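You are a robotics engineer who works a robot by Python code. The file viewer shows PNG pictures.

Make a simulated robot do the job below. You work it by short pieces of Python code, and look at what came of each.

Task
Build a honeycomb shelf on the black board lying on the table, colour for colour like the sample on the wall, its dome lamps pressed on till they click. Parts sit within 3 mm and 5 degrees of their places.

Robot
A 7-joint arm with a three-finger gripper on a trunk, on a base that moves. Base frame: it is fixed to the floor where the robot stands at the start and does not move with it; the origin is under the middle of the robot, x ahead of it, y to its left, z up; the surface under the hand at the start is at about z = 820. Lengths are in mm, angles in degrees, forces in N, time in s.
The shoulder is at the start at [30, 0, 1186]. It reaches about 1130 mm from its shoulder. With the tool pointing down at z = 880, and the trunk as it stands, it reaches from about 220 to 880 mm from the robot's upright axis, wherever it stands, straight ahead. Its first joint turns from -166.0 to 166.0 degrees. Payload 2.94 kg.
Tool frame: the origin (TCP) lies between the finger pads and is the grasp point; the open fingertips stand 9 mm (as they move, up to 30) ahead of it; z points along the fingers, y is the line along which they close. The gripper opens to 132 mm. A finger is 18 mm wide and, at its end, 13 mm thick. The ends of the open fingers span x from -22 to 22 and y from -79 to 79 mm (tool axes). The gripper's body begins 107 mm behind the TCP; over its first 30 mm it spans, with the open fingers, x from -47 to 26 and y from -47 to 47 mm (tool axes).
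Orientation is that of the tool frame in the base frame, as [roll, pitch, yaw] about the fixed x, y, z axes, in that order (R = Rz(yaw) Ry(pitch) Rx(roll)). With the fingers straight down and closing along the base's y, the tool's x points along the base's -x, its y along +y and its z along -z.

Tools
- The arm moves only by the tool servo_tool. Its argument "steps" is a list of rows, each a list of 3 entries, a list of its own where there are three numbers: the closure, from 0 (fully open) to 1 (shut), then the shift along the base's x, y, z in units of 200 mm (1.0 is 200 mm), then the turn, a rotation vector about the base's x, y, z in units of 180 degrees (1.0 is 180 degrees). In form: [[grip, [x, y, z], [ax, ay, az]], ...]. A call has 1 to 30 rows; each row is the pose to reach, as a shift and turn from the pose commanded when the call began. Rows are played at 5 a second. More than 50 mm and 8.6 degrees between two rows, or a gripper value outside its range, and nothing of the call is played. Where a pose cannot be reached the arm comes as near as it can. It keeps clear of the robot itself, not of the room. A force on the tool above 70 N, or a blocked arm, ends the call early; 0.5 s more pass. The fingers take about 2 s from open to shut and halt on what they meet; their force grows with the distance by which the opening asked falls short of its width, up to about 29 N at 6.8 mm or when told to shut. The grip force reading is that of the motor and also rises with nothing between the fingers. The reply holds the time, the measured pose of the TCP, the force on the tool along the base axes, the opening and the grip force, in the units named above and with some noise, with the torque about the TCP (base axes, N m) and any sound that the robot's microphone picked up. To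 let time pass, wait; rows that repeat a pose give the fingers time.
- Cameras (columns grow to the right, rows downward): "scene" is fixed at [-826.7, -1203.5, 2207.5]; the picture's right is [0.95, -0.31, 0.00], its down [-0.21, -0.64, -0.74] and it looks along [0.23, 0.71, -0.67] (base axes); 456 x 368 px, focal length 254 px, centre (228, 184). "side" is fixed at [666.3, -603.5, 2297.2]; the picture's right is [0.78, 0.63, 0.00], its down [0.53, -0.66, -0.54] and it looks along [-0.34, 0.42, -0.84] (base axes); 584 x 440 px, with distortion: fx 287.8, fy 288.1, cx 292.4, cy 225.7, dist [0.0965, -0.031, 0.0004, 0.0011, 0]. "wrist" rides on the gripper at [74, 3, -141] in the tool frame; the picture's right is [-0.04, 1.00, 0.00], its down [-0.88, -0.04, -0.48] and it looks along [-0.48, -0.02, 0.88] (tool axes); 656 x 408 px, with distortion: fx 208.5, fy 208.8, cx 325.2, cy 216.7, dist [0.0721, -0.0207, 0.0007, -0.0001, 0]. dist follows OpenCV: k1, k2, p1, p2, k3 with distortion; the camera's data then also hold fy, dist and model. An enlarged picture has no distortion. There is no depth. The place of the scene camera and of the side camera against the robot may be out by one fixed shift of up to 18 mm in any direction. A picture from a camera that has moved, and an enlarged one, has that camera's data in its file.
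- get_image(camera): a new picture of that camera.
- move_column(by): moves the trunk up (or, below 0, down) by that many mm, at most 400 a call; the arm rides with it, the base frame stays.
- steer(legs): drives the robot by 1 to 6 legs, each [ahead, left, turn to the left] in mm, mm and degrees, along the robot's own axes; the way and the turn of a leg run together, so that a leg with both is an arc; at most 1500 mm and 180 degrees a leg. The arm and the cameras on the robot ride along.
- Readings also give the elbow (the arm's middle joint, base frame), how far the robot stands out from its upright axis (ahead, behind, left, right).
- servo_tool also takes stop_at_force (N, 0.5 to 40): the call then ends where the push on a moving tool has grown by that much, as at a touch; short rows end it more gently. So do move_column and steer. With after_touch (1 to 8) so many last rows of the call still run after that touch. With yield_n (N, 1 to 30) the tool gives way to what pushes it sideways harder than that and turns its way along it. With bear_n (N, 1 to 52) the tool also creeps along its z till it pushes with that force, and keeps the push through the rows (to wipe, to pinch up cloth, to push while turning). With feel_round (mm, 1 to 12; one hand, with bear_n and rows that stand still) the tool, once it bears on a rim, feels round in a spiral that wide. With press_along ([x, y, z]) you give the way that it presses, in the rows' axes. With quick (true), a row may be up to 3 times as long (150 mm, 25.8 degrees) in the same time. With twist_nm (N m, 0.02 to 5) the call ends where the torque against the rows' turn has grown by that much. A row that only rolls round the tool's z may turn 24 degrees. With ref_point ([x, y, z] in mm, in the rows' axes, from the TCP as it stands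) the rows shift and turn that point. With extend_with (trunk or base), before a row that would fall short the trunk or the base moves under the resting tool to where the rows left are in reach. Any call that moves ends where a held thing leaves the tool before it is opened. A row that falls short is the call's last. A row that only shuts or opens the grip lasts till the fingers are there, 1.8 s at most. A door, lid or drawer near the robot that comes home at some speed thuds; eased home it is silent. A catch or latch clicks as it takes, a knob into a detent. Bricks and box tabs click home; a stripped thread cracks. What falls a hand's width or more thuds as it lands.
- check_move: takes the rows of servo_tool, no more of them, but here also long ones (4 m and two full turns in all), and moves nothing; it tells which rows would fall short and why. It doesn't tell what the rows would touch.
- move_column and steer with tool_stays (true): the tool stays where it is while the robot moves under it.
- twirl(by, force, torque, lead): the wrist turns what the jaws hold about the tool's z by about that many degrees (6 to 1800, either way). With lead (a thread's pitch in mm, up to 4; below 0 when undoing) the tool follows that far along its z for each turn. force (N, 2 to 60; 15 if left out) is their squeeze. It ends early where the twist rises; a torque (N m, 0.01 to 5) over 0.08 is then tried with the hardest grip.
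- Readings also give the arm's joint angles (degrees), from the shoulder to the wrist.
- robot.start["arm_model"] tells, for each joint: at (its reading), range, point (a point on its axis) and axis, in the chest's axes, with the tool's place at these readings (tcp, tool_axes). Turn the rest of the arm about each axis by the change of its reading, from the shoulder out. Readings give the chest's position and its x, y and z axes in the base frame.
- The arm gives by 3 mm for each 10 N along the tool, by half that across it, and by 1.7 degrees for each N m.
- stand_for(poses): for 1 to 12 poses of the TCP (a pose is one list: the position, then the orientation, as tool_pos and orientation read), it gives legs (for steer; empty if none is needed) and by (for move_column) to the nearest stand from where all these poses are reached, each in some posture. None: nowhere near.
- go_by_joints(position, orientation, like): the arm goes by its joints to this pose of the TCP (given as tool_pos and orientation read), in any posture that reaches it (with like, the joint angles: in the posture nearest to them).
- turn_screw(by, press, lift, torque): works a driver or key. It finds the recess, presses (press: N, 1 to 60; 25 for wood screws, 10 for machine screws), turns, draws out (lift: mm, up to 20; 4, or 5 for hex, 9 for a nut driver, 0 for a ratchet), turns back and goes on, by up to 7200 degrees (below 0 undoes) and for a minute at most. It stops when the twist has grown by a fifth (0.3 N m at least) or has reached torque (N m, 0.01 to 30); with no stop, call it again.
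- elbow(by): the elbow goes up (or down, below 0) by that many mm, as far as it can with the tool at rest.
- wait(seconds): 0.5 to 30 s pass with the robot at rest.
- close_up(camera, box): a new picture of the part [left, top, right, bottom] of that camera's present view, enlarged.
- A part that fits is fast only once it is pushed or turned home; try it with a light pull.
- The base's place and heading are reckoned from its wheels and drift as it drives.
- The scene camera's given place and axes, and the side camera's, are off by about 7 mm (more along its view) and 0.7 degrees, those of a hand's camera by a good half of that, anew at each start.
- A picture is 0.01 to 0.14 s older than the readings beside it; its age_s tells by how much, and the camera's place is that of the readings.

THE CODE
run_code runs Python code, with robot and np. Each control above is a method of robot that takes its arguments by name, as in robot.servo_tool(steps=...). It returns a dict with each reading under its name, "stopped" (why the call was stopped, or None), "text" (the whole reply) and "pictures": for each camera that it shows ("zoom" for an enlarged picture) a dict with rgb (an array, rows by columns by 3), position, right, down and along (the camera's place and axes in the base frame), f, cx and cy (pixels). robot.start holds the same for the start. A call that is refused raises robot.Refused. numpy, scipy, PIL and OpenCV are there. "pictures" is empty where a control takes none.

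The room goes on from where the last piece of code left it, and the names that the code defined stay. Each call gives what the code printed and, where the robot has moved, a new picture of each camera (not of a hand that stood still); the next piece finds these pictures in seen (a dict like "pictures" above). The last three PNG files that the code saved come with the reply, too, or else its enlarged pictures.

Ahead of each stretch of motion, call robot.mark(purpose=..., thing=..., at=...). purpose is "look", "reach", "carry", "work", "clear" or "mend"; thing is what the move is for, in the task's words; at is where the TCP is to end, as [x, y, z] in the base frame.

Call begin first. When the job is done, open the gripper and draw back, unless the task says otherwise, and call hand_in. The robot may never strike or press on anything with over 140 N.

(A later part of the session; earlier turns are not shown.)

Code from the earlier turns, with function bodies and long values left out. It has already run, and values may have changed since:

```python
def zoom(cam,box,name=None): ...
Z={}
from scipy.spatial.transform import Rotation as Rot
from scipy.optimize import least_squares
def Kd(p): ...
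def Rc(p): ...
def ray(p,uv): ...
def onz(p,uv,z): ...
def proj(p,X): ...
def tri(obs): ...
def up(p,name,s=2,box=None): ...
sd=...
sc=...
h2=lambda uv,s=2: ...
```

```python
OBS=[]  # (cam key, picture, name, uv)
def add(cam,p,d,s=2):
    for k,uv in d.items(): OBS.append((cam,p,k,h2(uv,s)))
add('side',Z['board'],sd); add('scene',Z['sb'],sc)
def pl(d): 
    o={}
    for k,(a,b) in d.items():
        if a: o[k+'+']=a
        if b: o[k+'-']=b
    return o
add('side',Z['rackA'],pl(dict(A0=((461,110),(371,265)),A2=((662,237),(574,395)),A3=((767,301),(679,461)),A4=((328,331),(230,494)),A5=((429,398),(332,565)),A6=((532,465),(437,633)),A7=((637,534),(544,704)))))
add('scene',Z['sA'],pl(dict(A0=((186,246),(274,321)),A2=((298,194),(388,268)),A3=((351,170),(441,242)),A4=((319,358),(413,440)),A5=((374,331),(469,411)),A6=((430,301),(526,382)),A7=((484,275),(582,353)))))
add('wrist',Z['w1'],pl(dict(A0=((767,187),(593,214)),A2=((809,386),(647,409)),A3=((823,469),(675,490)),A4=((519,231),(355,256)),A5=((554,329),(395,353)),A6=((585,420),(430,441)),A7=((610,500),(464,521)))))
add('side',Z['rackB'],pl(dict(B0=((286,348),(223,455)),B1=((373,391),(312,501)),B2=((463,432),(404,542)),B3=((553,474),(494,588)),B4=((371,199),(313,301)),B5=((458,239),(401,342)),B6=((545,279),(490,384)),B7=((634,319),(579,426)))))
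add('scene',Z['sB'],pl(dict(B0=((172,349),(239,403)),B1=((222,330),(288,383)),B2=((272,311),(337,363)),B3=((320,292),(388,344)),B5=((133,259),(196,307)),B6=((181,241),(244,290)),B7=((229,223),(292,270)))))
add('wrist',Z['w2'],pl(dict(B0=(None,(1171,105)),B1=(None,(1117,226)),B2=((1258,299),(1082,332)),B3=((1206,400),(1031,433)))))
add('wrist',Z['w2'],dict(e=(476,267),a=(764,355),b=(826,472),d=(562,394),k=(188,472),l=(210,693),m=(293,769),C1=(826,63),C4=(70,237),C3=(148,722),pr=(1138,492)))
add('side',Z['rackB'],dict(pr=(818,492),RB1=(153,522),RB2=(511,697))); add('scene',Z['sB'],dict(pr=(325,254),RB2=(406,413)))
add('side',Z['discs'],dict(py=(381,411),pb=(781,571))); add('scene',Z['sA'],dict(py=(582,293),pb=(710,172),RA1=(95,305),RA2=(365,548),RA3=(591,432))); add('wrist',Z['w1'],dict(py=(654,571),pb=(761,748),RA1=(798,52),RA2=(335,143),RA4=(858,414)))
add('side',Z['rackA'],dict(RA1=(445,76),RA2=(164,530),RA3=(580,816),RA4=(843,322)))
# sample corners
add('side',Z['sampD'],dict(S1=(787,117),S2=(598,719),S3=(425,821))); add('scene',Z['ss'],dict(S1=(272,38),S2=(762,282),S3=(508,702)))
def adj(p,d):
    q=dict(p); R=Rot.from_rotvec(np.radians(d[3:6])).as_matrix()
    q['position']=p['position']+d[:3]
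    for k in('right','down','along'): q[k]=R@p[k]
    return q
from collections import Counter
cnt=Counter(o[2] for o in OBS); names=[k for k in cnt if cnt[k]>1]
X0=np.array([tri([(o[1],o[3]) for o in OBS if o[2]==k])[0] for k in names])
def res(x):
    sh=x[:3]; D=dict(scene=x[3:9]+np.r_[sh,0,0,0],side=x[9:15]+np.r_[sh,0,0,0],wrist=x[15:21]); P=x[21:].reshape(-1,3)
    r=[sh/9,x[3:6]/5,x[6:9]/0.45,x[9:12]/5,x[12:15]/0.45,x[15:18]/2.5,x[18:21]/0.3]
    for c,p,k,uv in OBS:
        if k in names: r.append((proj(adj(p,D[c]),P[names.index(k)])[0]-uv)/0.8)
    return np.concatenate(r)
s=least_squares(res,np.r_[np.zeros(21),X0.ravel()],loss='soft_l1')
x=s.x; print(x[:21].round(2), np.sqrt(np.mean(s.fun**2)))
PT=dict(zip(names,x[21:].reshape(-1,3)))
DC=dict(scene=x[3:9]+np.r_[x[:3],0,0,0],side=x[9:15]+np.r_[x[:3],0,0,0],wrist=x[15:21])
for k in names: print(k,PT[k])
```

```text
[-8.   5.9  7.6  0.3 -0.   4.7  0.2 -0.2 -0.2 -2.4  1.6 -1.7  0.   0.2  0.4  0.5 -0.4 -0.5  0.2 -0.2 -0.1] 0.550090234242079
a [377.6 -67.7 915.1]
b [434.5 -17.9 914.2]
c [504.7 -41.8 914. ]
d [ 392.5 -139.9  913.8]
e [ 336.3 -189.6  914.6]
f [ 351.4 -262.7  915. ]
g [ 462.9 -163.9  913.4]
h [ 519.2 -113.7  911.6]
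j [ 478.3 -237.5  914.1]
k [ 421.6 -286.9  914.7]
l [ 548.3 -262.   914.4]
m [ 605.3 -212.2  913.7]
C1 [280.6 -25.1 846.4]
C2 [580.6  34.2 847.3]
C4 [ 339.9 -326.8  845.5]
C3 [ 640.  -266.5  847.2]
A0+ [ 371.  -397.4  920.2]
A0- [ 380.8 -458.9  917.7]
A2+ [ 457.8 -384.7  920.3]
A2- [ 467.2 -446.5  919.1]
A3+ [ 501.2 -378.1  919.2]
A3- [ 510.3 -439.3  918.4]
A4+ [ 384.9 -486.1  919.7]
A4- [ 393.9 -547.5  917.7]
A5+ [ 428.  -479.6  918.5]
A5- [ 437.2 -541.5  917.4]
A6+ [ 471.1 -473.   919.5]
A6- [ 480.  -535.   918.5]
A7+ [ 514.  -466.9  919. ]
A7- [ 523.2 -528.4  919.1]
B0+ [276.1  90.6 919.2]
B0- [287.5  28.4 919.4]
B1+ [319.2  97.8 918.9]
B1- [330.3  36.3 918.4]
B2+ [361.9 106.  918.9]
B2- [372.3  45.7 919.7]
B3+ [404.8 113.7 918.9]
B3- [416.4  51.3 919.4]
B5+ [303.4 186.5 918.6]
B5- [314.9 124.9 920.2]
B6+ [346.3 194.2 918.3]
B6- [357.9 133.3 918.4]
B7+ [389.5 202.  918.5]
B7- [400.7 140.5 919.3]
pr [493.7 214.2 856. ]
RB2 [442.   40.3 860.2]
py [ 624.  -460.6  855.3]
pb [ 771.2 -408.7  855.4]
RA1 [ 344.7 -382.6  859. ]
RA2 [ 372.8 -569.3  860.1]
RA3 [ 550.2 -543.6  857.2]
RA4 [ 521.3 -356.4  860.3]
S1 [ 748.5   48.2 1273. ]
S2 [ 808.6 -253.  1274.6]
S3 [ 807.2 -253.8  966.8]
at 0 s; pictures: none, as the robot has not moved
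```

```python
def Rrpy(o): return Rot.from_euler('xyz',o,degrees=True)
def Rdown(yaw): return Rot.from_euler('xyz',[180,0,yaw],degrees=True)
ST=dict(p=np.array(robot.start['tool_pos'],float),R=Rrpy(robot.start['orientation']),g=0.0,last=robot.start)
LOG=[]
def rows_for(poses):
    return [[float(np.clip(g,0,1)),((np.array(p)-ST['p'])/200).tolist(),((R*ST['R'].inv()).as_rotvec()/np.pi).tolist()] for p,R,g in poses]
def brief(r):
    print('t',r['time'],'pos',r['tool_pos'],'ori',r['orientation'],'F',r['ft_force'],'T',r['torque'],'w',r['gripper_width'],'ff',r['finger_force'],'stop',r['stopped'])
    ex=[l for l in r['text'].split('\n') if not l.split(':')[0] in('time','tool_pos','orientation','ft_force','torque','gripper_width','finger_force','joint angles','elbow','trunk travel left (down, up)','robot x, y, heading','stands out','chest position','chest axes')]
    if ex: print('  ',' | '.join(ex))
def play(poses,quiet=False,**kw):
    r=robot.servo_tool(steps=rows_for(poses),**kw)
    ST['last']=r; LOG.append((poses,kw,{k:v for k,v in r.items() if k!='pictures'}))
    if r['stopped'] or 'bear_n' in kw or 'yield_n' in kw:
        ST['p']=np.array(r['tool_pos'],float); ST['R']=Rrpy(r['orientation']); ST['g']=poses[-1][2]
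    else:
        ST['p']=np.array(poses[-1][0],float); ST['R']=poses[-1][1]; ST['g']=poses[-1][2]
    if not quiet: brief(r)
    return r
def path(wps,R1=None,g1=None,v=42.,w=8.0,rad=30.,rot_span=(0,1),g_span=(0,1),nmin=2):
    """smooth rows through waypoints with rounded corners; turning and grip change on the way"""
    P=[ST['p'].copy()]+[np.array(q,float) for q in wps]
    pts=[P[0]]
    for i in range(1,len(P)-1):
        a,b,c=P[i-1],P[i],P[i+1]; la=np.linalg.norm(b-a); lc=np.linalg.norm(c-b)
        r=min(rad,la*(0.95 if i==1 else .5),lc*(0.95 if i==len(P)-2 else .5))
        s=b+(a-b)/la*r; e=b+(c-b)/lc*r
        for t in np.linspace(0,1,12): pts.append((1-t)**2*s+2*t*(1-t)*b+t*t*e)
    pts.append(P[-1]); pts=np.array(pts)
    S=np.r_[0,np.cumsum(np.linalg.norm(np.diff(pts,axis=0),axis=1)+1e-9)]
    R0=ST['R']; R1=R0 if R1 is None else R1; g0=ST['g']; g1=g0 if g1 is None else g1
    rv=(R1*R0.inv()).as_rotvec()
    def ramp(u,a=0.22):
        u=np.clip(u,0,1); vm=1/(1-a)
        return np.where(u<a,vm*u*u/(2*a),np.where(u>1-a,1-vm*(1-u)**2/(2*a),vm*(u-a/2)))
    for n in range(nmin,61):
        u=ramp(np.arange(n+1)/n)
        Q=np.array([np.interp(u*S[-1],S,pts[:,k]) for k in range(3)]).T
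        fr=np.clip((u-rot_span[0])/(rot_span[1]-rot_span[0]),0,1); fg=np.clip((u-g_span[0])/(g_span[1]-g_span[0]),0,1)
        if np.linalg.norm(np.diff(Q,axis=0),axis=1).max()<=v and np.degrees(np.linalg.norm(rv))*np.diff(fr).max()<=w: break
    return [(Q[i],Rot.from_rotvec(rv*fr[i])*R0,g0+(g1-g0)*fg[i]) for i in range(1,n+1)]
VIEWS=[]
def snap(boxes,tag):
    r=ST['last']; v=dict(tag=tag,p=np.array(r['tool_pos'],float),R=Rrpy(r['orientation']),w=r['gripper_width'],pics=[zoom('wrist',[int(round(c)) for c in b]) for b in boxes])
    VIEWS.append(v); return v
v0=snap([[240,180,370,261],[240,225,370,306],[365,160,495,241],[365,225,495,306],[450,160,580,241],[526,125,656,206],[526,190,656,271]],'start')
print({a:b for a,b in v0['pics'][0].items() if a!='rgb'})
for tgt,yaw in [((376,-428,930),98.5),((771,-409,872),191),((771,-409,872),101),((282,60,930),100.5),((344,-226,945),101)]:
    print(tgt,yaw,robot.check_move(steps=rows_for([(np.array(tgt),Rdown(yaw),0.8)]))['text'])
```

```text
{'position': array([ 212.6, -404.7, 1242. ]), 'right': array([0., 1., 0.]), 'down': array([ 0.9, -0. ,  0.5]), 'along': array([ 0.5, -0. , -0.9]), 'f': 1061.7, 'cx': 428.7, 'cy': 186.6, 'age_s': 0.041}
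(376, -428, 930) 98.5 every row is in reach
(771, -409, 872) 191 every row is in reach
(771, -409, 872) 101 every row is in reach
(282, 60, 930) 100.5 every row is in reach
(344, -226, 945) 101 every row is in reach
at 0 s; pictures: scene, wrist, side, 020_zoom.png, 021_zoom.png, 022_zoom.png
```

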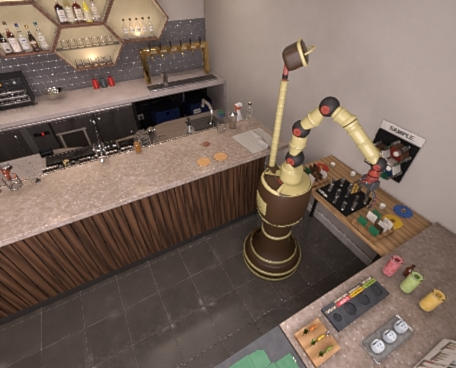

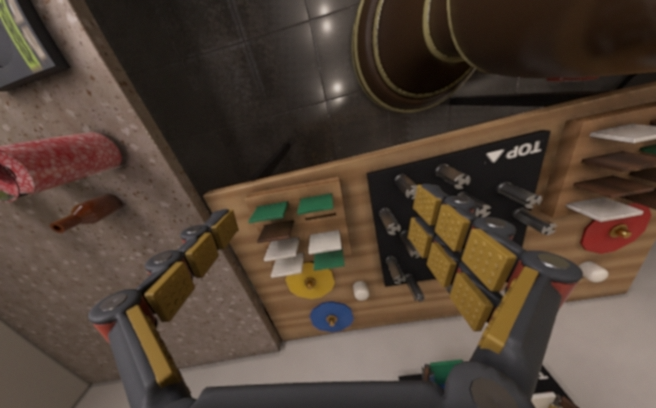

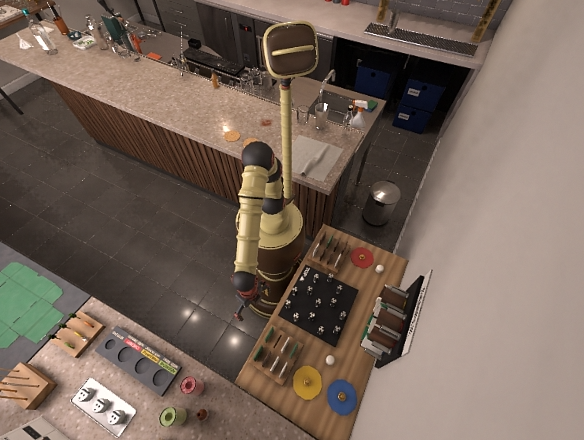

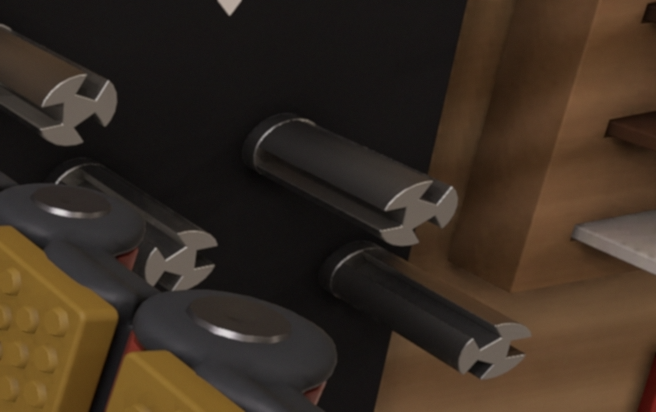

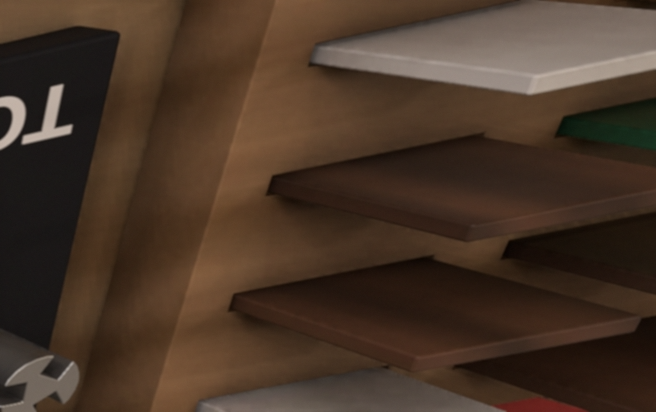

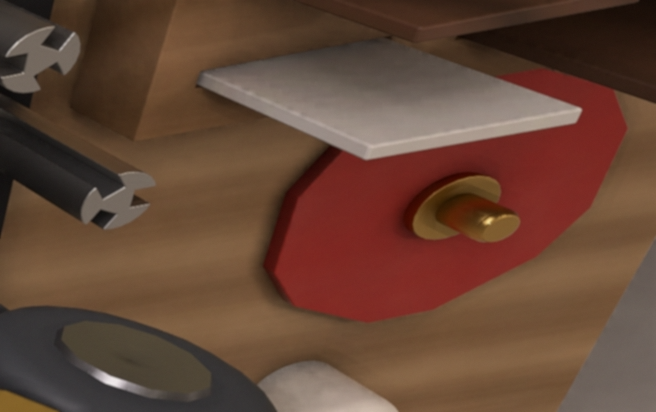

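```python
robot.mark(purpose='reach',thing='green wall plate',at=[376,-428,930])
r=play(path([(368,-427,1065),(376,-428,995)],Rdown(98.5),0.80,rad=45,rot_span=(0,0.95)))
print(r['joint angles'],r['chest position'],r['chest axes'])
v1=snap([[0,0,656,408],[260,150,390,231],[260,210,390,291],[220,130,440,267],[130,130,300,236],[130,210,300,316]],'preA0')
up(v1['pics'][0],'a.png',2); up(v1['pics'][3],'b.png',2)
Z['ss2']=zoom('scene',[362,125,426,186]); up(Z['ss2'],'c.png',2)
```

```text
t 4.1 pos [373.1, -425.9, 996.4] ori [-179.9, 0.0, 98.6] F [-0.4, -0.2, -0.5] T [0.02, 0.01, -0.01] w 26.7 ff 0.1 stop None
   joints allow a turn about the tool's z of: [140.0, -200.0]
[51.1, 13.6, 28.2, 95.4, 0.0, 42.6, 30.3] [3.4, -3.3, 1184.8] [[1.0, 0.0, -0.003], [0.0, 1.0, 0.0022], [0.003, -0.0022, 1.0]]
at 4 s; pictures: scene, wrist, side, a.png, b.png, c.png
```

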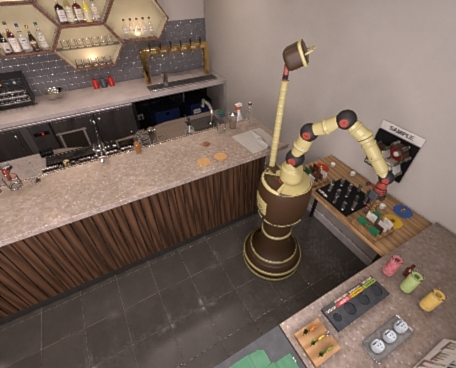

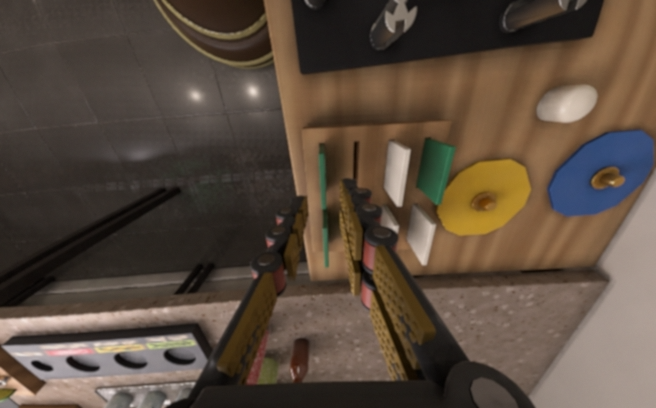

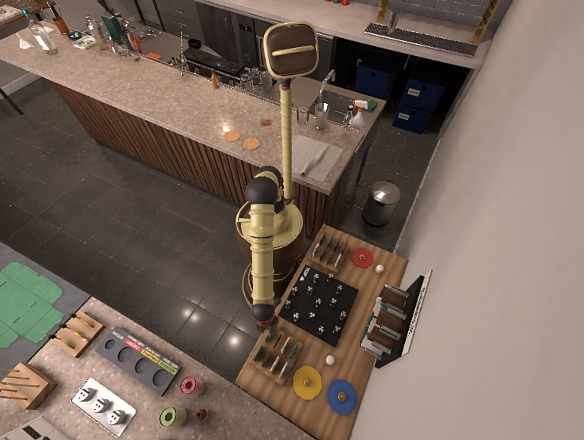

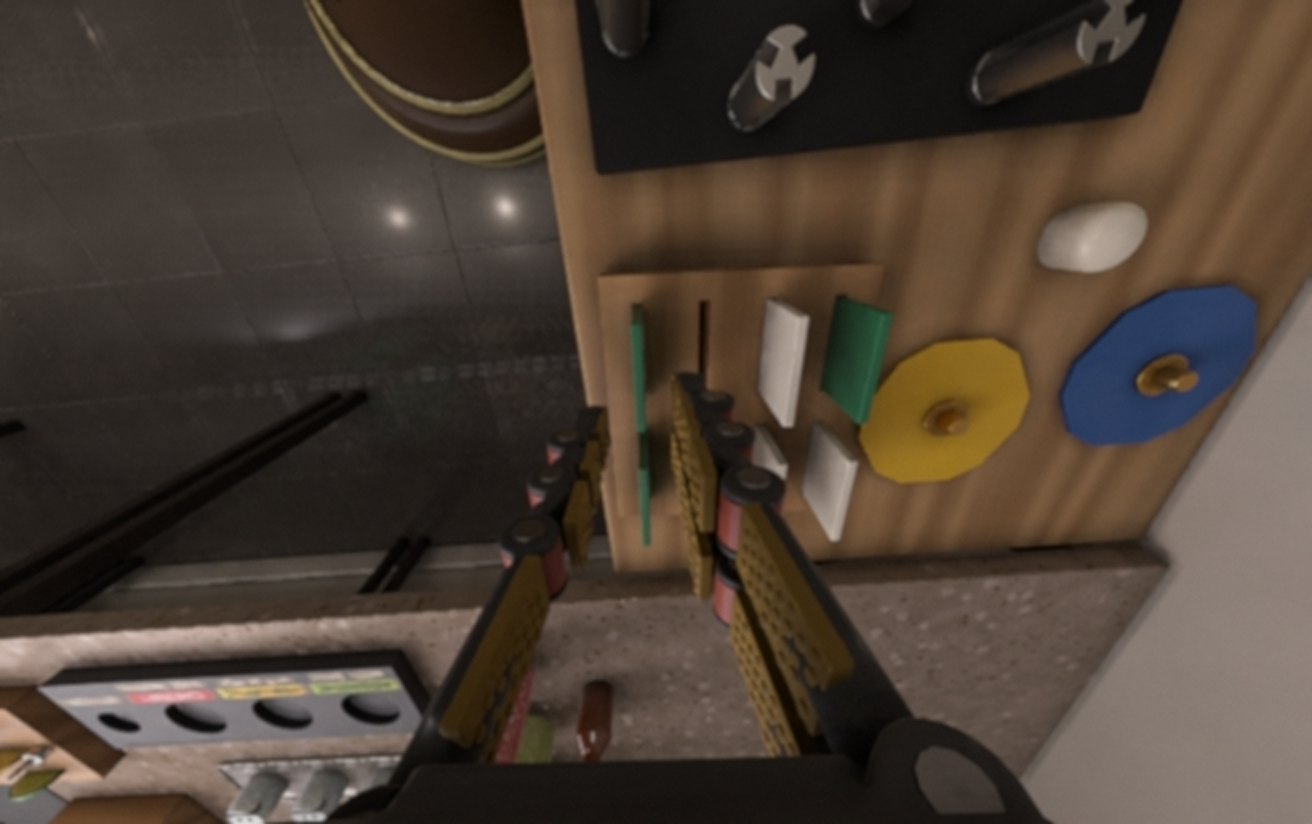

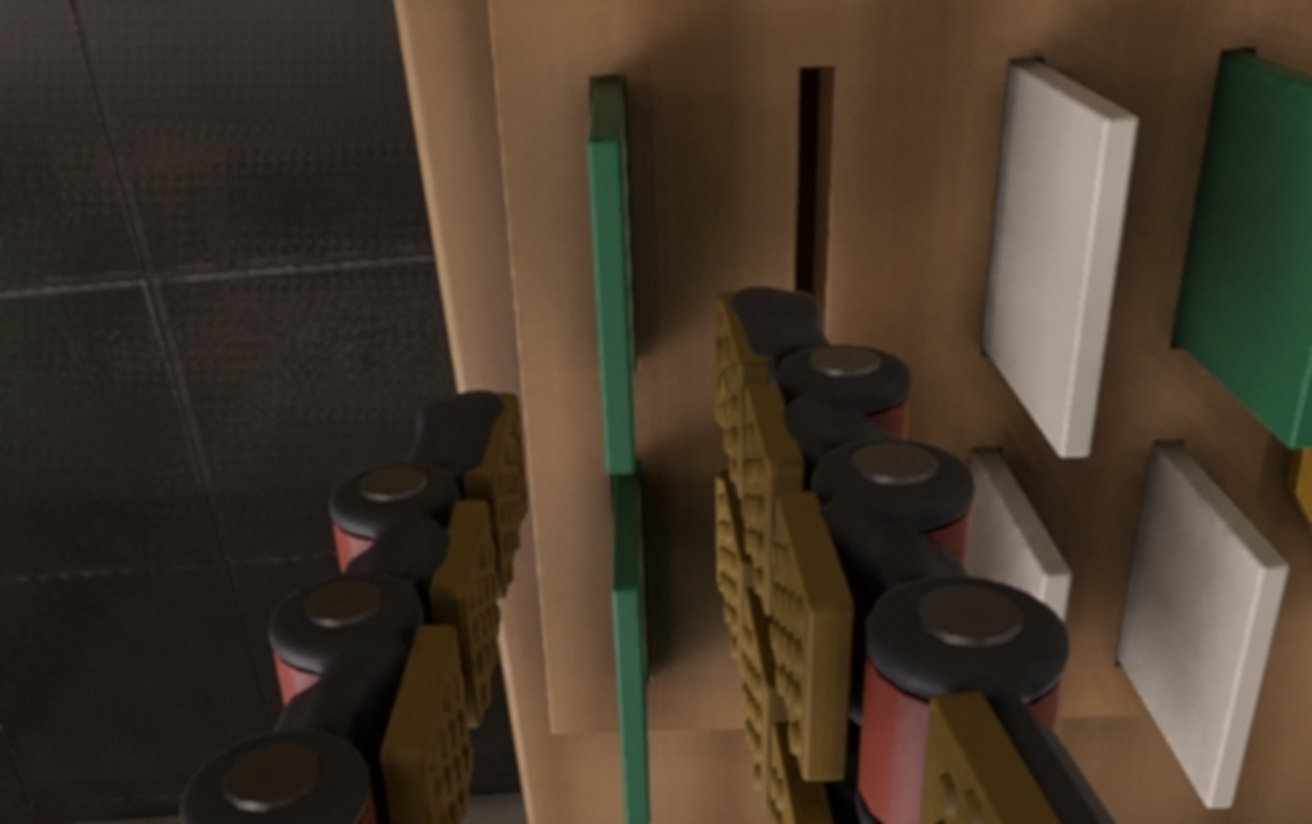

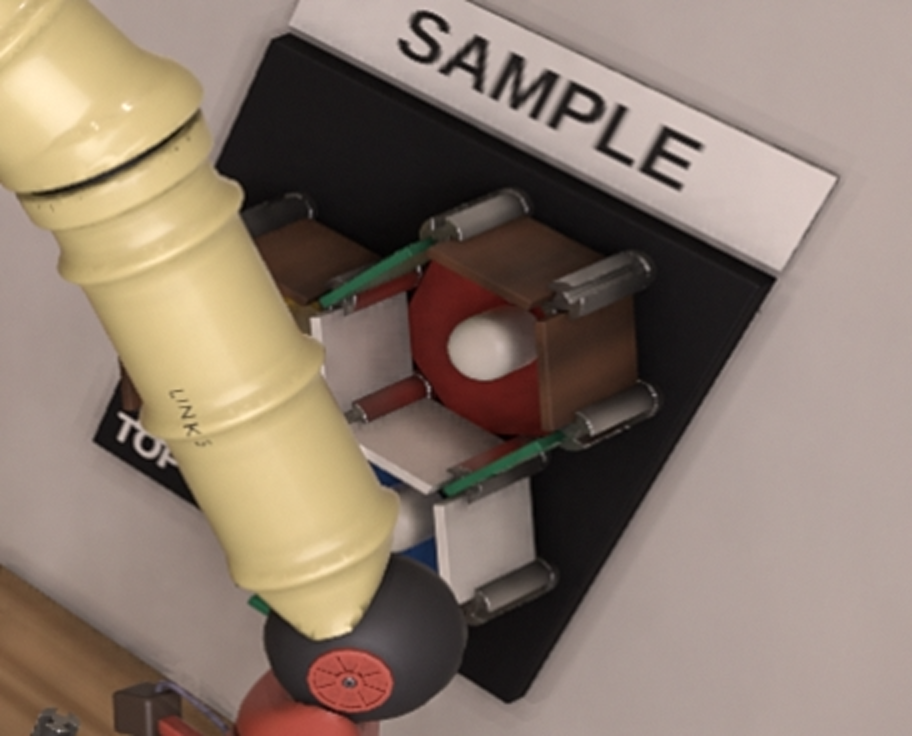

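```python
add('wrist',v1['pics'][0],dict(k=(785,62),l=(1111,30),C4=(598,171),C3=(1139,110),RA1=(600,277),RA4=(882,264),pb=(1184,381),py=(953,422)))
add('wrist',v1['pics'][3],{'A0+':(603,141),'A0-':(620,473),'A2+':(1123,120),'A2-':(1074,457),'A4+':(627,592),'A6+':(1056,574),'A7+':(1274,567),'A7-':(1218,808),'RA2':(552,732)})
def adjw(p,d):
    # d: shift and turn in the camera's own axes
    q=dict(p); M=Rc(p); q['position']=p['position']+M.T@d[:3]
    M2=(M.T@Rot.from_rotvec(np.radians(d[3:6])).as_matrix()).T
    q['right'],q['down'],q['along']=M2; return q
def res(x):
    sh=x[:3]; D=dict(scene=x[3:9]+np.r_[sh,0,0,0],side=x[9:15]+np.r_[sh,0,0,0],wrist=x[15:21]); P=x[21:].reshape(-1,3)
    r=[sh/9,x[3:6]/5,x[6:9]/0.45,x[9:12]/5,x[12:15]/0.45,x[15:18]/2.5,x[18:21]/0.3]
    cache={}
    for c,p,k,uv in OBS:
        if k in names:
            if id(p) not in cache: cache[id(p)]=(adjw if c=='wrist' else adj)(p,D[c])
            r.append((proj(cache[id(p)],P[names.index(k)])[0]-uv)/0.8)
    return np.concatenate(r)
s=least_squares(res,x,loss='soft_l1')
x=s.x; np.set_printoptions(precision=2); print(x[:21].round(2), np.sqrt(np.mean(s.fun**2)))
PT=dict(zip(names,x[21:].reshape(-1,3)))
DC=dict(scene=x[3:9]+np.r_[x[:3],0,0,0],side=x[9:15]+np.r_[x[:3],0,0,0],wrist=x[15:21])
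for k in names: print(k,PT[k])
print(v1['pics'][0]['position'],v1['p'],v1['R'].inv().apply(v1['pics'][0]['position']-v1['p']),v0['R'].inv().apply(v0['pics'][0]['position']-v0['p']))
for p in v1['pics']: print(p['position'],np.round(p['along'],4).tolist(),p['f'],p['cx'],p['cy'],p['rgb'].shape)
```

```text
[-10.73   4.22   9.07  -0.05  -0.33   4.82   0.26  -0.18  -0.23  -2.28   1.58  -1.57   0.17   0.16   0.37   1.13  -1.26  -0.05  -0.09   0.24   0.2 ] 0.5943885512503515
a [376.11 -64.7  914.54]
b [433.11 -14.69 913.64]
c [503.42 -38.63 913.38]
d [ 390.98 -137.02  913.08]
e [ 334.69 -186.89  913.9 ]
f [ 349.8 -260.2  914.1]
g [ 461.55 -161.16  912.59]
h [ 518.03 -110.71  910.82]
j [ 476.96 -234.92  913.27]
k [ 420.37 -284.3   913.63]
l [ 547.33 -259.98  913.8 ]
m [ 604.25 -209.57  912.78]
C1 [278.82 -21.73 845.75]
C2 [579.62  37.82 846.4 ]
C4 [ 338.55 -324.04  843.87]
C3 [ 639.2  -263.5   846.41]
A0+ [ 369.64 -395.05  918.57]
A0- [ 379.05 -457.24  917.72]
A2+ [ 456.36 -382.25  918.74]
A2- [ 465.61 -444.62  918.15]
A3+ [ 499.89 -375.83  918.11]
A3- [ 509.04 -437.21  917.21]
A4+ [ 383.33 -484.03  918.21]
A4- [ 392.45 -545.61  916.45]
A5+ [ 426.51 -477.57  917.31]
A5- [ 435.74 -539.61  916.16]
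A6+ [ 469.47 -470.88  917.82]
A6- [ 478.62 -533.12  917.28]
A7+ [ 512.85 -464.73  917.62]
A7- [ 521.83 -526.67  918.26]
B0+ [274.35  94.05 918.94]
B0- [285.76  31.68 919.12]
B1+ [317.51 101.2  918.57]
B1- [328.61  39.63 918.11]
B2+ [360.32 109.47 918.63]
B2- [370.77  49.01 919.34]
B3+ [403.36 117.23 918.64]
B3- [414.97  54.64 918.97]
B5+ [301.77 190.15 918.39]
B5- [313.24 128.45 919.92]
B6+ [344.75 197.93 918.11]
B6- [356.35 136.84 918.1 ]
B7+ [387.99 205.75 918.32]
B7- [399.25 144.12 919.  ]
pr [492.54 218.36 855.49]
RB2 [440.64  43.81 859.54]
py [ 623.02 -458.33  853.15]
pb [ 770.57 -406.39  853.88]
RA1 [ 343.33 -380.37  857.85]
RA2 [ 371.45 -567.43  858.93]
RA3 [ 549.02 -541.58  855.6 ]
RA4 [ 519.93 -354.11  858.85]
S1 [ 747.54   50.64 1273.61]
S2 [ 807.63 -251.32 1274.68]
S3 [ 806.66 -251.32  965.79]
[ 367.3 -350.4 1138.1] [ 373.1 -425.9  996.4] [  75.52    5.31 -141.71] [  73.75    5.22 -140.76]
[ 367.3 -350.4 1138.1] [0.0497, -0.4727, -0.8799] 204.9 321.7 223.2 (412, 656, 3)
[ 367.3 -350.4 1138.1] [0.0497, -0.4727, -0.8799] 1060.1 328.9 337.5 (412, 656, 3)
[ 367.3 -350.4 1138.1] [0.0497, -0.4727, -0.8799] 1059.4 329.0 36.0 (412, 656, 3)
[ 367.3 -350.4 1138.1] [0.0497, -0.4727, -0.8799] 632.4 314.0 259.7 (412, 656, 3)
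[ 367.3 -350.4 1138.1] [0.0497, -0.4727, -0.8799] 818.7 743.4 335.9 (412, 656, 3)
[ 367.3 -350.4 1138.1] [0.0497, -0.4727, -0.8799] 823.8 745.9 26.4 (412, 656, 3)
at 4 s; pictures: none, as the robot has not moved
```

```python
g=robot.get_image(camera='wrist'); print(g.keys(), g['text'])
print({a:(b.tolist() if hasattr(b,'tolist') else b) for a,b in g['pictures']['wrist'].items() if a!='rgb'})
print({a:(b.tolist() if hasattr(b,'tolist') else b) for a,b in seen['wrist'].items() if a!='rgb'})
print(ST['last']['pictures'].keys())
AM=robot.start['arm_model']
def fk(r):
    q=np.array(r['joint angles'])-np.array(AM['at'])
    T=np.eye(4)
    for i in range(7):
        R=Rot.from_rotvec(np.radians(q[i])*np.array(AM['axis'][i])/np.linalg.norm(AM['axis'][i])).as_matrix(); p=np.array(AM['point'][i])
        A=np.eye(4);A[:3,:3]=R;A[:3,3]=p-R@p; T=T@A
    C=np.array(r['chest axes']).T
    return np.array(r['chest position'])+C@(T[:3,:3]@AM['tcp']+T[:3,3])
print(fk(robot.start),robot.start['tool_pos']); print(fk(ST['last']),ST['last']['tool_pos'])
for i in range(3):
    w=robot.wait(seconds=0.5); print(w['tool_pos'],w['orientation'],w['ft_force'],w['joint angles'])
    g=robot.get_image(camera='wrist')['pictures']['wrist']; print(g['position'],g['along'].tolist())
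```

```text
dict_keys(['stopped', 'text', 'taken', 'pictures']) taken
{'position': [367.3, -350.4, 1138.1], 'right': [0.9941, 0.1081, -0.0019], 'down': [0.096, -0.8746, 0.4752], 'along': [0.0497, -0.4727, -0.8799], 'f': 208.5, 'cx': 325.2, 'cy': 216.7, 'fy': 208.8, 'dist': [0.0721, -0.0207, 0.0007, -0.0001, 0.0], 'model': 'radial', 'age_s': 0.033}
{'position': [367.3, -350.4, 1138.1], 'right': [0.9941, 0.1081, -0.0019], 'down': [0.096, -0.8746, 0.4752], 'along': [0.0497, -0.4727, -0.8799], 'f': 208.5, 'cx': 325.2, 'cy': 216.7, 'fy': 208.8, 'dist': [0.0721, -0.0207, 0.0007, -0.0001, 0.0], 'model': 'radial', 'age_s': 0.033}
dict_keys([])
[ 281.87 -407.84 1103.14] [286.1, -409.8, 1101.1]
[ 372.52 -424.98  998.98] [373.1, -425.9, 996.4]
[373.1, -425.9, 996.2] [-179.9, -0.1, 98.6] [-0.2, -0.3, -0.4] [51.1, 13.6, 28.2, 95.4, 0.0, 42.6, 30.3]
[ 367.4 -350.4 1138. ] [0.0493, -0.4722, -0.8802]
[373.1, -425.9, 996.2] [-179.9, -0.1, 98.6] [0.4, 0.0, 0.2] [51.1, 13.6, 28.2, 95.4, 0.0, 42.6, 30.3]
[ 367.4 -350.4 1137.9] [0.0493, -0.4722, -0.8802]
[373.1, -425.9, 996.2] [-179.9, -0.1, 98.6] [0.7, 0.5, 0.1] [51.1, 13.6, 28.2, 95.4, 0.0, 42.6, 30.3]
[ 367.4 -350.4 1137.9] [0.0493, -0.4722, -0.8802]
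at 6 s; pictures: scene, wrist, side
```

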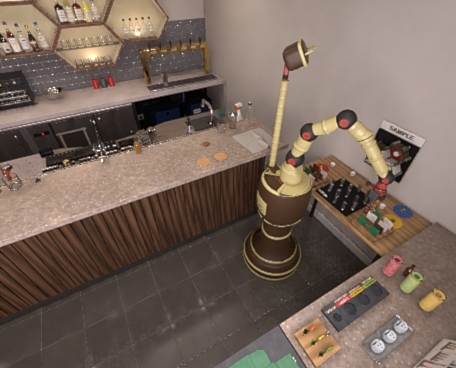

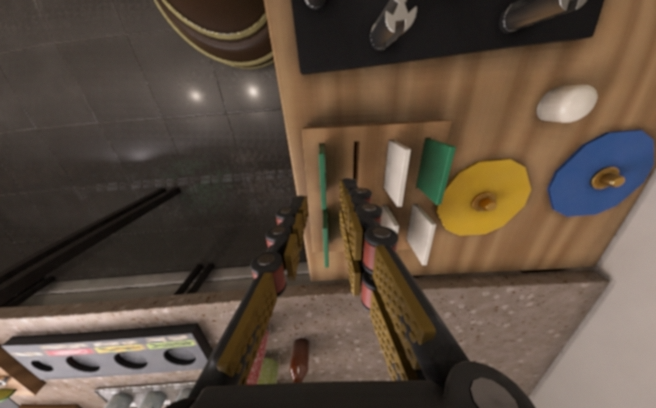

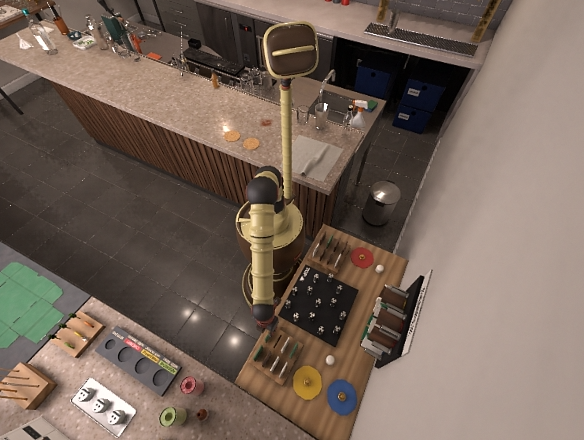

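```python
print(w['text'])
np.set_printoptions(precision=4)
for v in (v0,v1):
    M=Rc(v['pics'][0]); print(v['R'].inv().apply(M))
np.set_printoptions(precision=2)
v1b=snap([[270,170,380,238],[270,140,380,208]],'preA0b')
up(v1b['pics'][0],'a.png',2); up(v1b['pics'][1],'b.png',2)
Z['sh']=zoom('scene',[355,165,415,225]); up(Z['sh'],'c.png',2)
```

```text
time: 5.6
tool_pos: [373.1, -425.9, 996.2]
orientation: [-179.9, -0.1, 98.6]
ft_force: [0.7, 0.5, 0.1]
mean force: [0.06, -0.21, 0.23]
torque: [-0.02, 0.0, -0.05]
gripper_width: 26.7
finger_force: 0.0
joint angles: [51.1, 13.6, 28.2, 95.4, 0.0, 42.6, 30.3]
elbow: [177.8, -182.6, 1541.1]
trunk travel left (down, up): [-250.0, 290.0]
robot x, y, heading: [0.9, 2.2, -0.1]
stands out: [440.0, 270.0, 270.0, 493.0]
chest position: [3.5, -3.4, 1184.8]
chest axes: [[1.0, 0.0, -0.0031], [0.0, 1.0, 0.0023], [0.0031, -0.0023, 1.0]]
[[-0.0415  0.9991  0.0008]
 [-0.8782 -0.0361 -0.477 ]
 [-0.4765 -0.0205  0.8789]]
[[-0.0418  0.9991  0.0002]
 [-0.8791 -0.0367 -0.4752]
 [-0.4748 -0.02    0.8799]]
at 6 s; pictures: a.png, b.png, c.png
```

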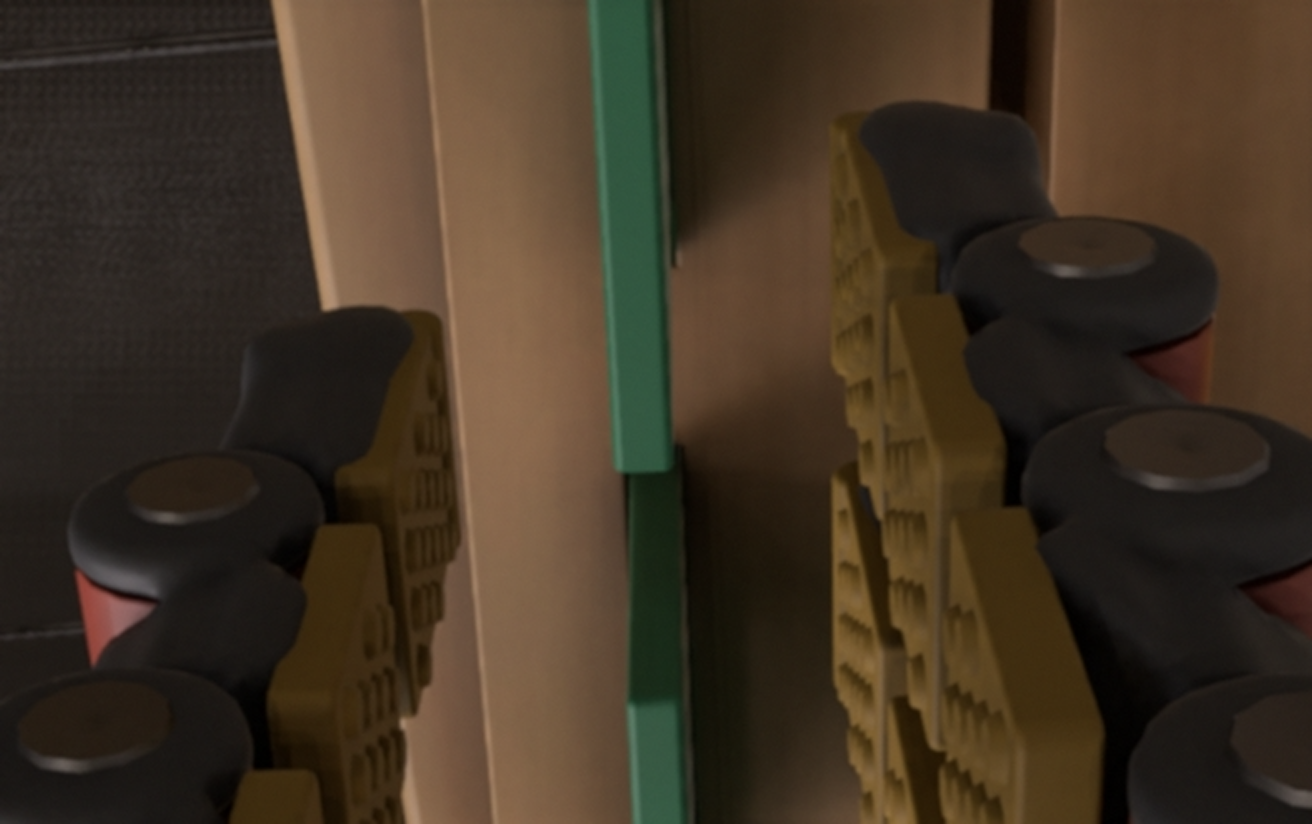

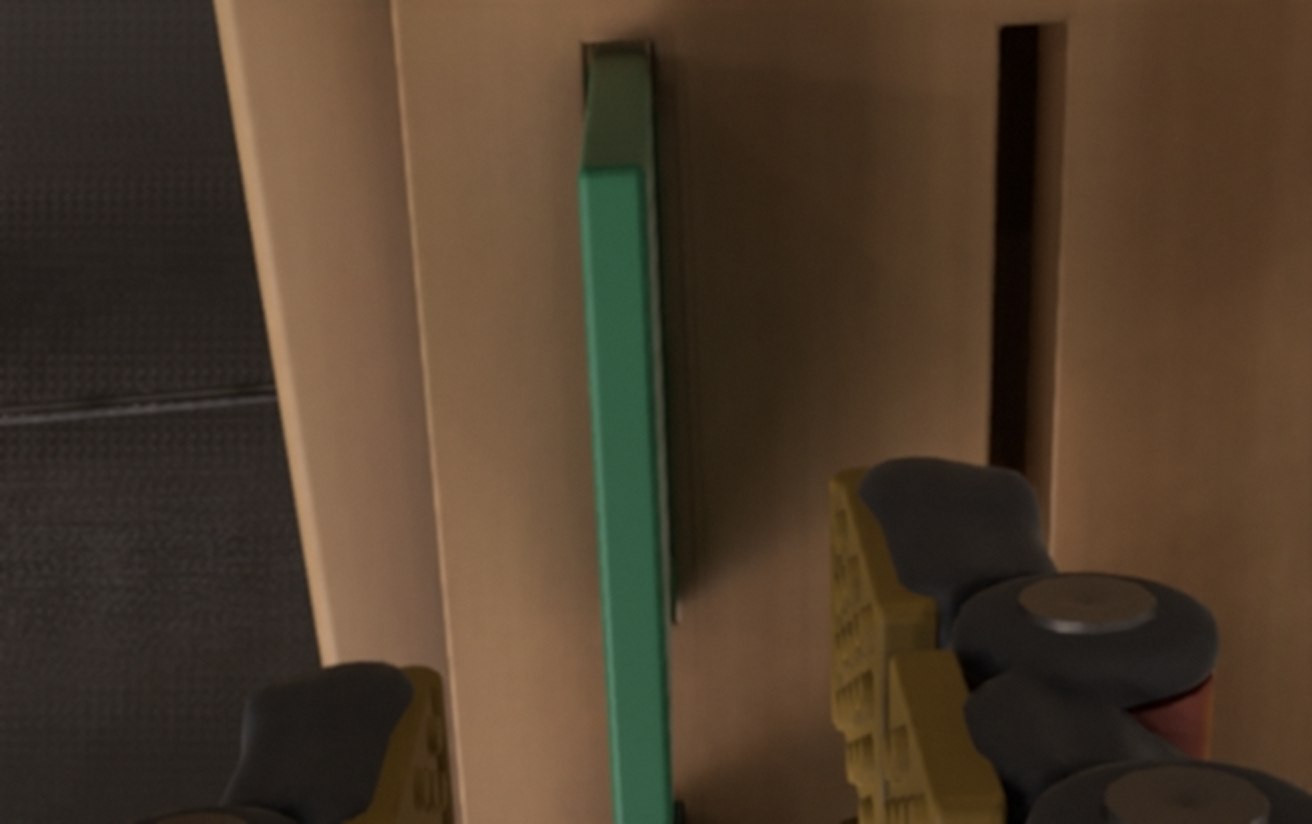

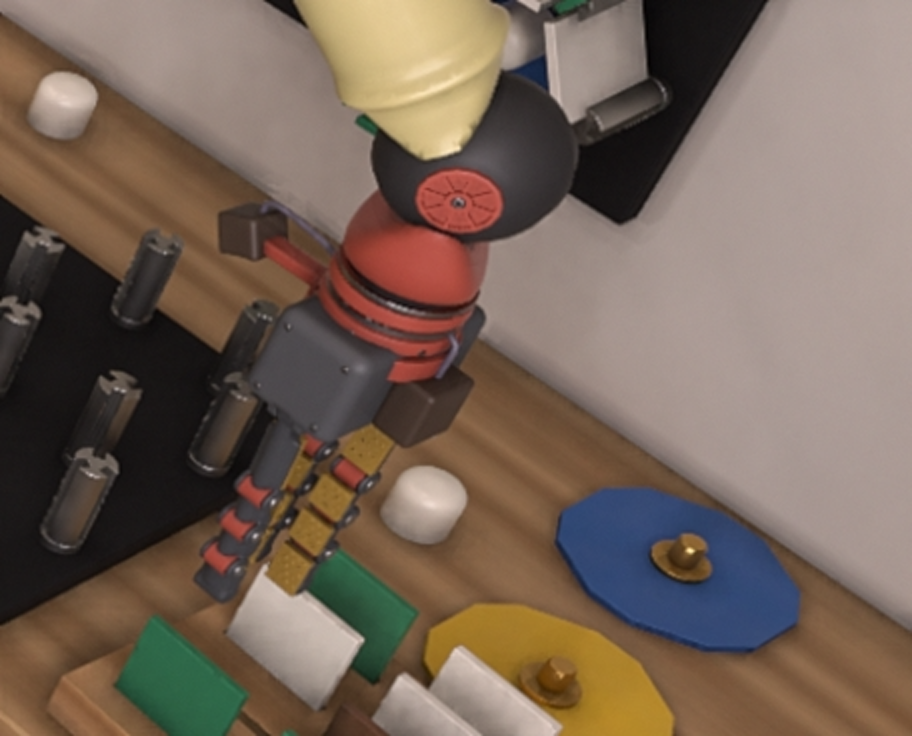

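```python
MT=np.array([[-0.0417,0.9991,0.0005],[-0.8787,-0.0364,-0.476],[-0.4756,-0.0202,0.8794]]); U_,S_,V_=np.linalg.svd(MT); MT=U_@V_
CT=np.array([74.,3.,-141.])
def intool(p,d=np.zeros(6)):
    q=dict(p); q['position']=CT.copy(); q['right'],q['down'],q['along']=MT; return adjw(q,d)
for d in (np.zeros(6),DC['wrist']):
    q=intool(v1b['pics'][0],d); print('cam',q['position'])
    for z in (26,28,30):
        print(z,onz(q,h2([(833,120),(440,315),(836,470),(833,368),(459,545)]),z)[:,:2].ravel())
    q=intool(v1b['pics'][1],d)
    for z in (76,78,80):
        print('plate',z,onz(q,h2([(582,172),(640,170)]),z)[:,:2].ravel(),onz(intool(v1b['pics'][0],d),h2([(616,472),(671,470)]),z)[:,:2].ravel())
```

```text
cam [  74.    3. -141.]
26 [ 18.07  12.69   4.66 -15.73  -8.98  12.69  -0.69  12.53 -14.13 -15.86]
28 [ 17.4   12.81   3.83 -15.96  -9.98  12.8   -1.58  12.65 -15.19 -16.09]
30 [ 16.73  12.92   3.   -16.18 -10.97  12.92  -2.48  12.76 -16.24 -16.31]
plate 76 [29.02 -5.48 28.98 -0.55] [-33.16  -5.69 -33.17  -0.36]
plate 78 [28.61 -5.56 28.57 -0.58] [-34.15  -5.77 -34.16  -0.39]
plate 80 [28.19 -5.64 28.15 -0.62] [-35.14  -5.85 -35.14  -0.42]
cam [  75.09    4.18 -140.44]
26 [ 18.98  14.67   5.68 -13.68  -8.03  14.64   0.25  14.5  -13.06 -13.83]
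28 [ 18.31  14.8    4.85 -13.9   -9.03  14.77  -0.65  14.62 -14.12 -14.05]
30 [ 17.63  14.93   4.02 -14.11 -10.03  14.89  -1.54  14.74 -15.18 -14.27]
plate 76 [29.83 -3.18 29.78  1.74] [-32.26  -3.46 -32.28   1.86]
plate 78 [29.41 -3.25 29.36  1.72] [-33.25  -3.53 -33.27   1.84]
plate 80 [29.   -3.31 28.95  1.69] [-34.24  -3.6  -34.27   1.82]
at 6 s; pictures: none, as the robot has not moved
```

```python
def sync():
    r=ST['last']; ST['p']=np.array(r['tool_pos'],float); ST['R']=Rrpy(r['orientation'])
ST['last']=w; sync()
tgt=ST['p']+ST['R'].apply([-1.4,-1.4,82]); print(tgt)
robot.mark(purpose='reach',thing='green wall plate',at=tgt.tolist())
ps=path([tgt],Rdown(98.6),0.84,v=22)
ps+=[(tgt,Rdown(98.6),1.0)]
r=play(ps+[ps[-1]])
v2=snap([[0,0,656,408],[230,100,420,218],[230,190,420,308],[330,60,520,178]],'gripA0')
up(v2['pics'][0],'a.png',2); up(v2['pics'][1],'b.png',2); up(v2['pics'][2],'c.png',2)
print(v2['R'].inv().apply(v2['pics'][0]['position']-v2['p']))
```

```text
[ 371.76 -427.37  914.2 ]
t 7.9 pos [372.7, -427.2, 914.9] ori [-179.9, 0.0, 98.6] F [0.3, -0.4, 0.7] T [0.0, -0.03, 0.0] w 6.2 ff 27.9 stop None
   mean force: [-0.1, 0.22, -0.09] | joints allow a turn about the tool's z of: [140.0, -200.0]
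[  75.66    2.4  -141.5 ]
at 8 s; pictures: scene, wrist, side, a.png, b.png, c.png
```

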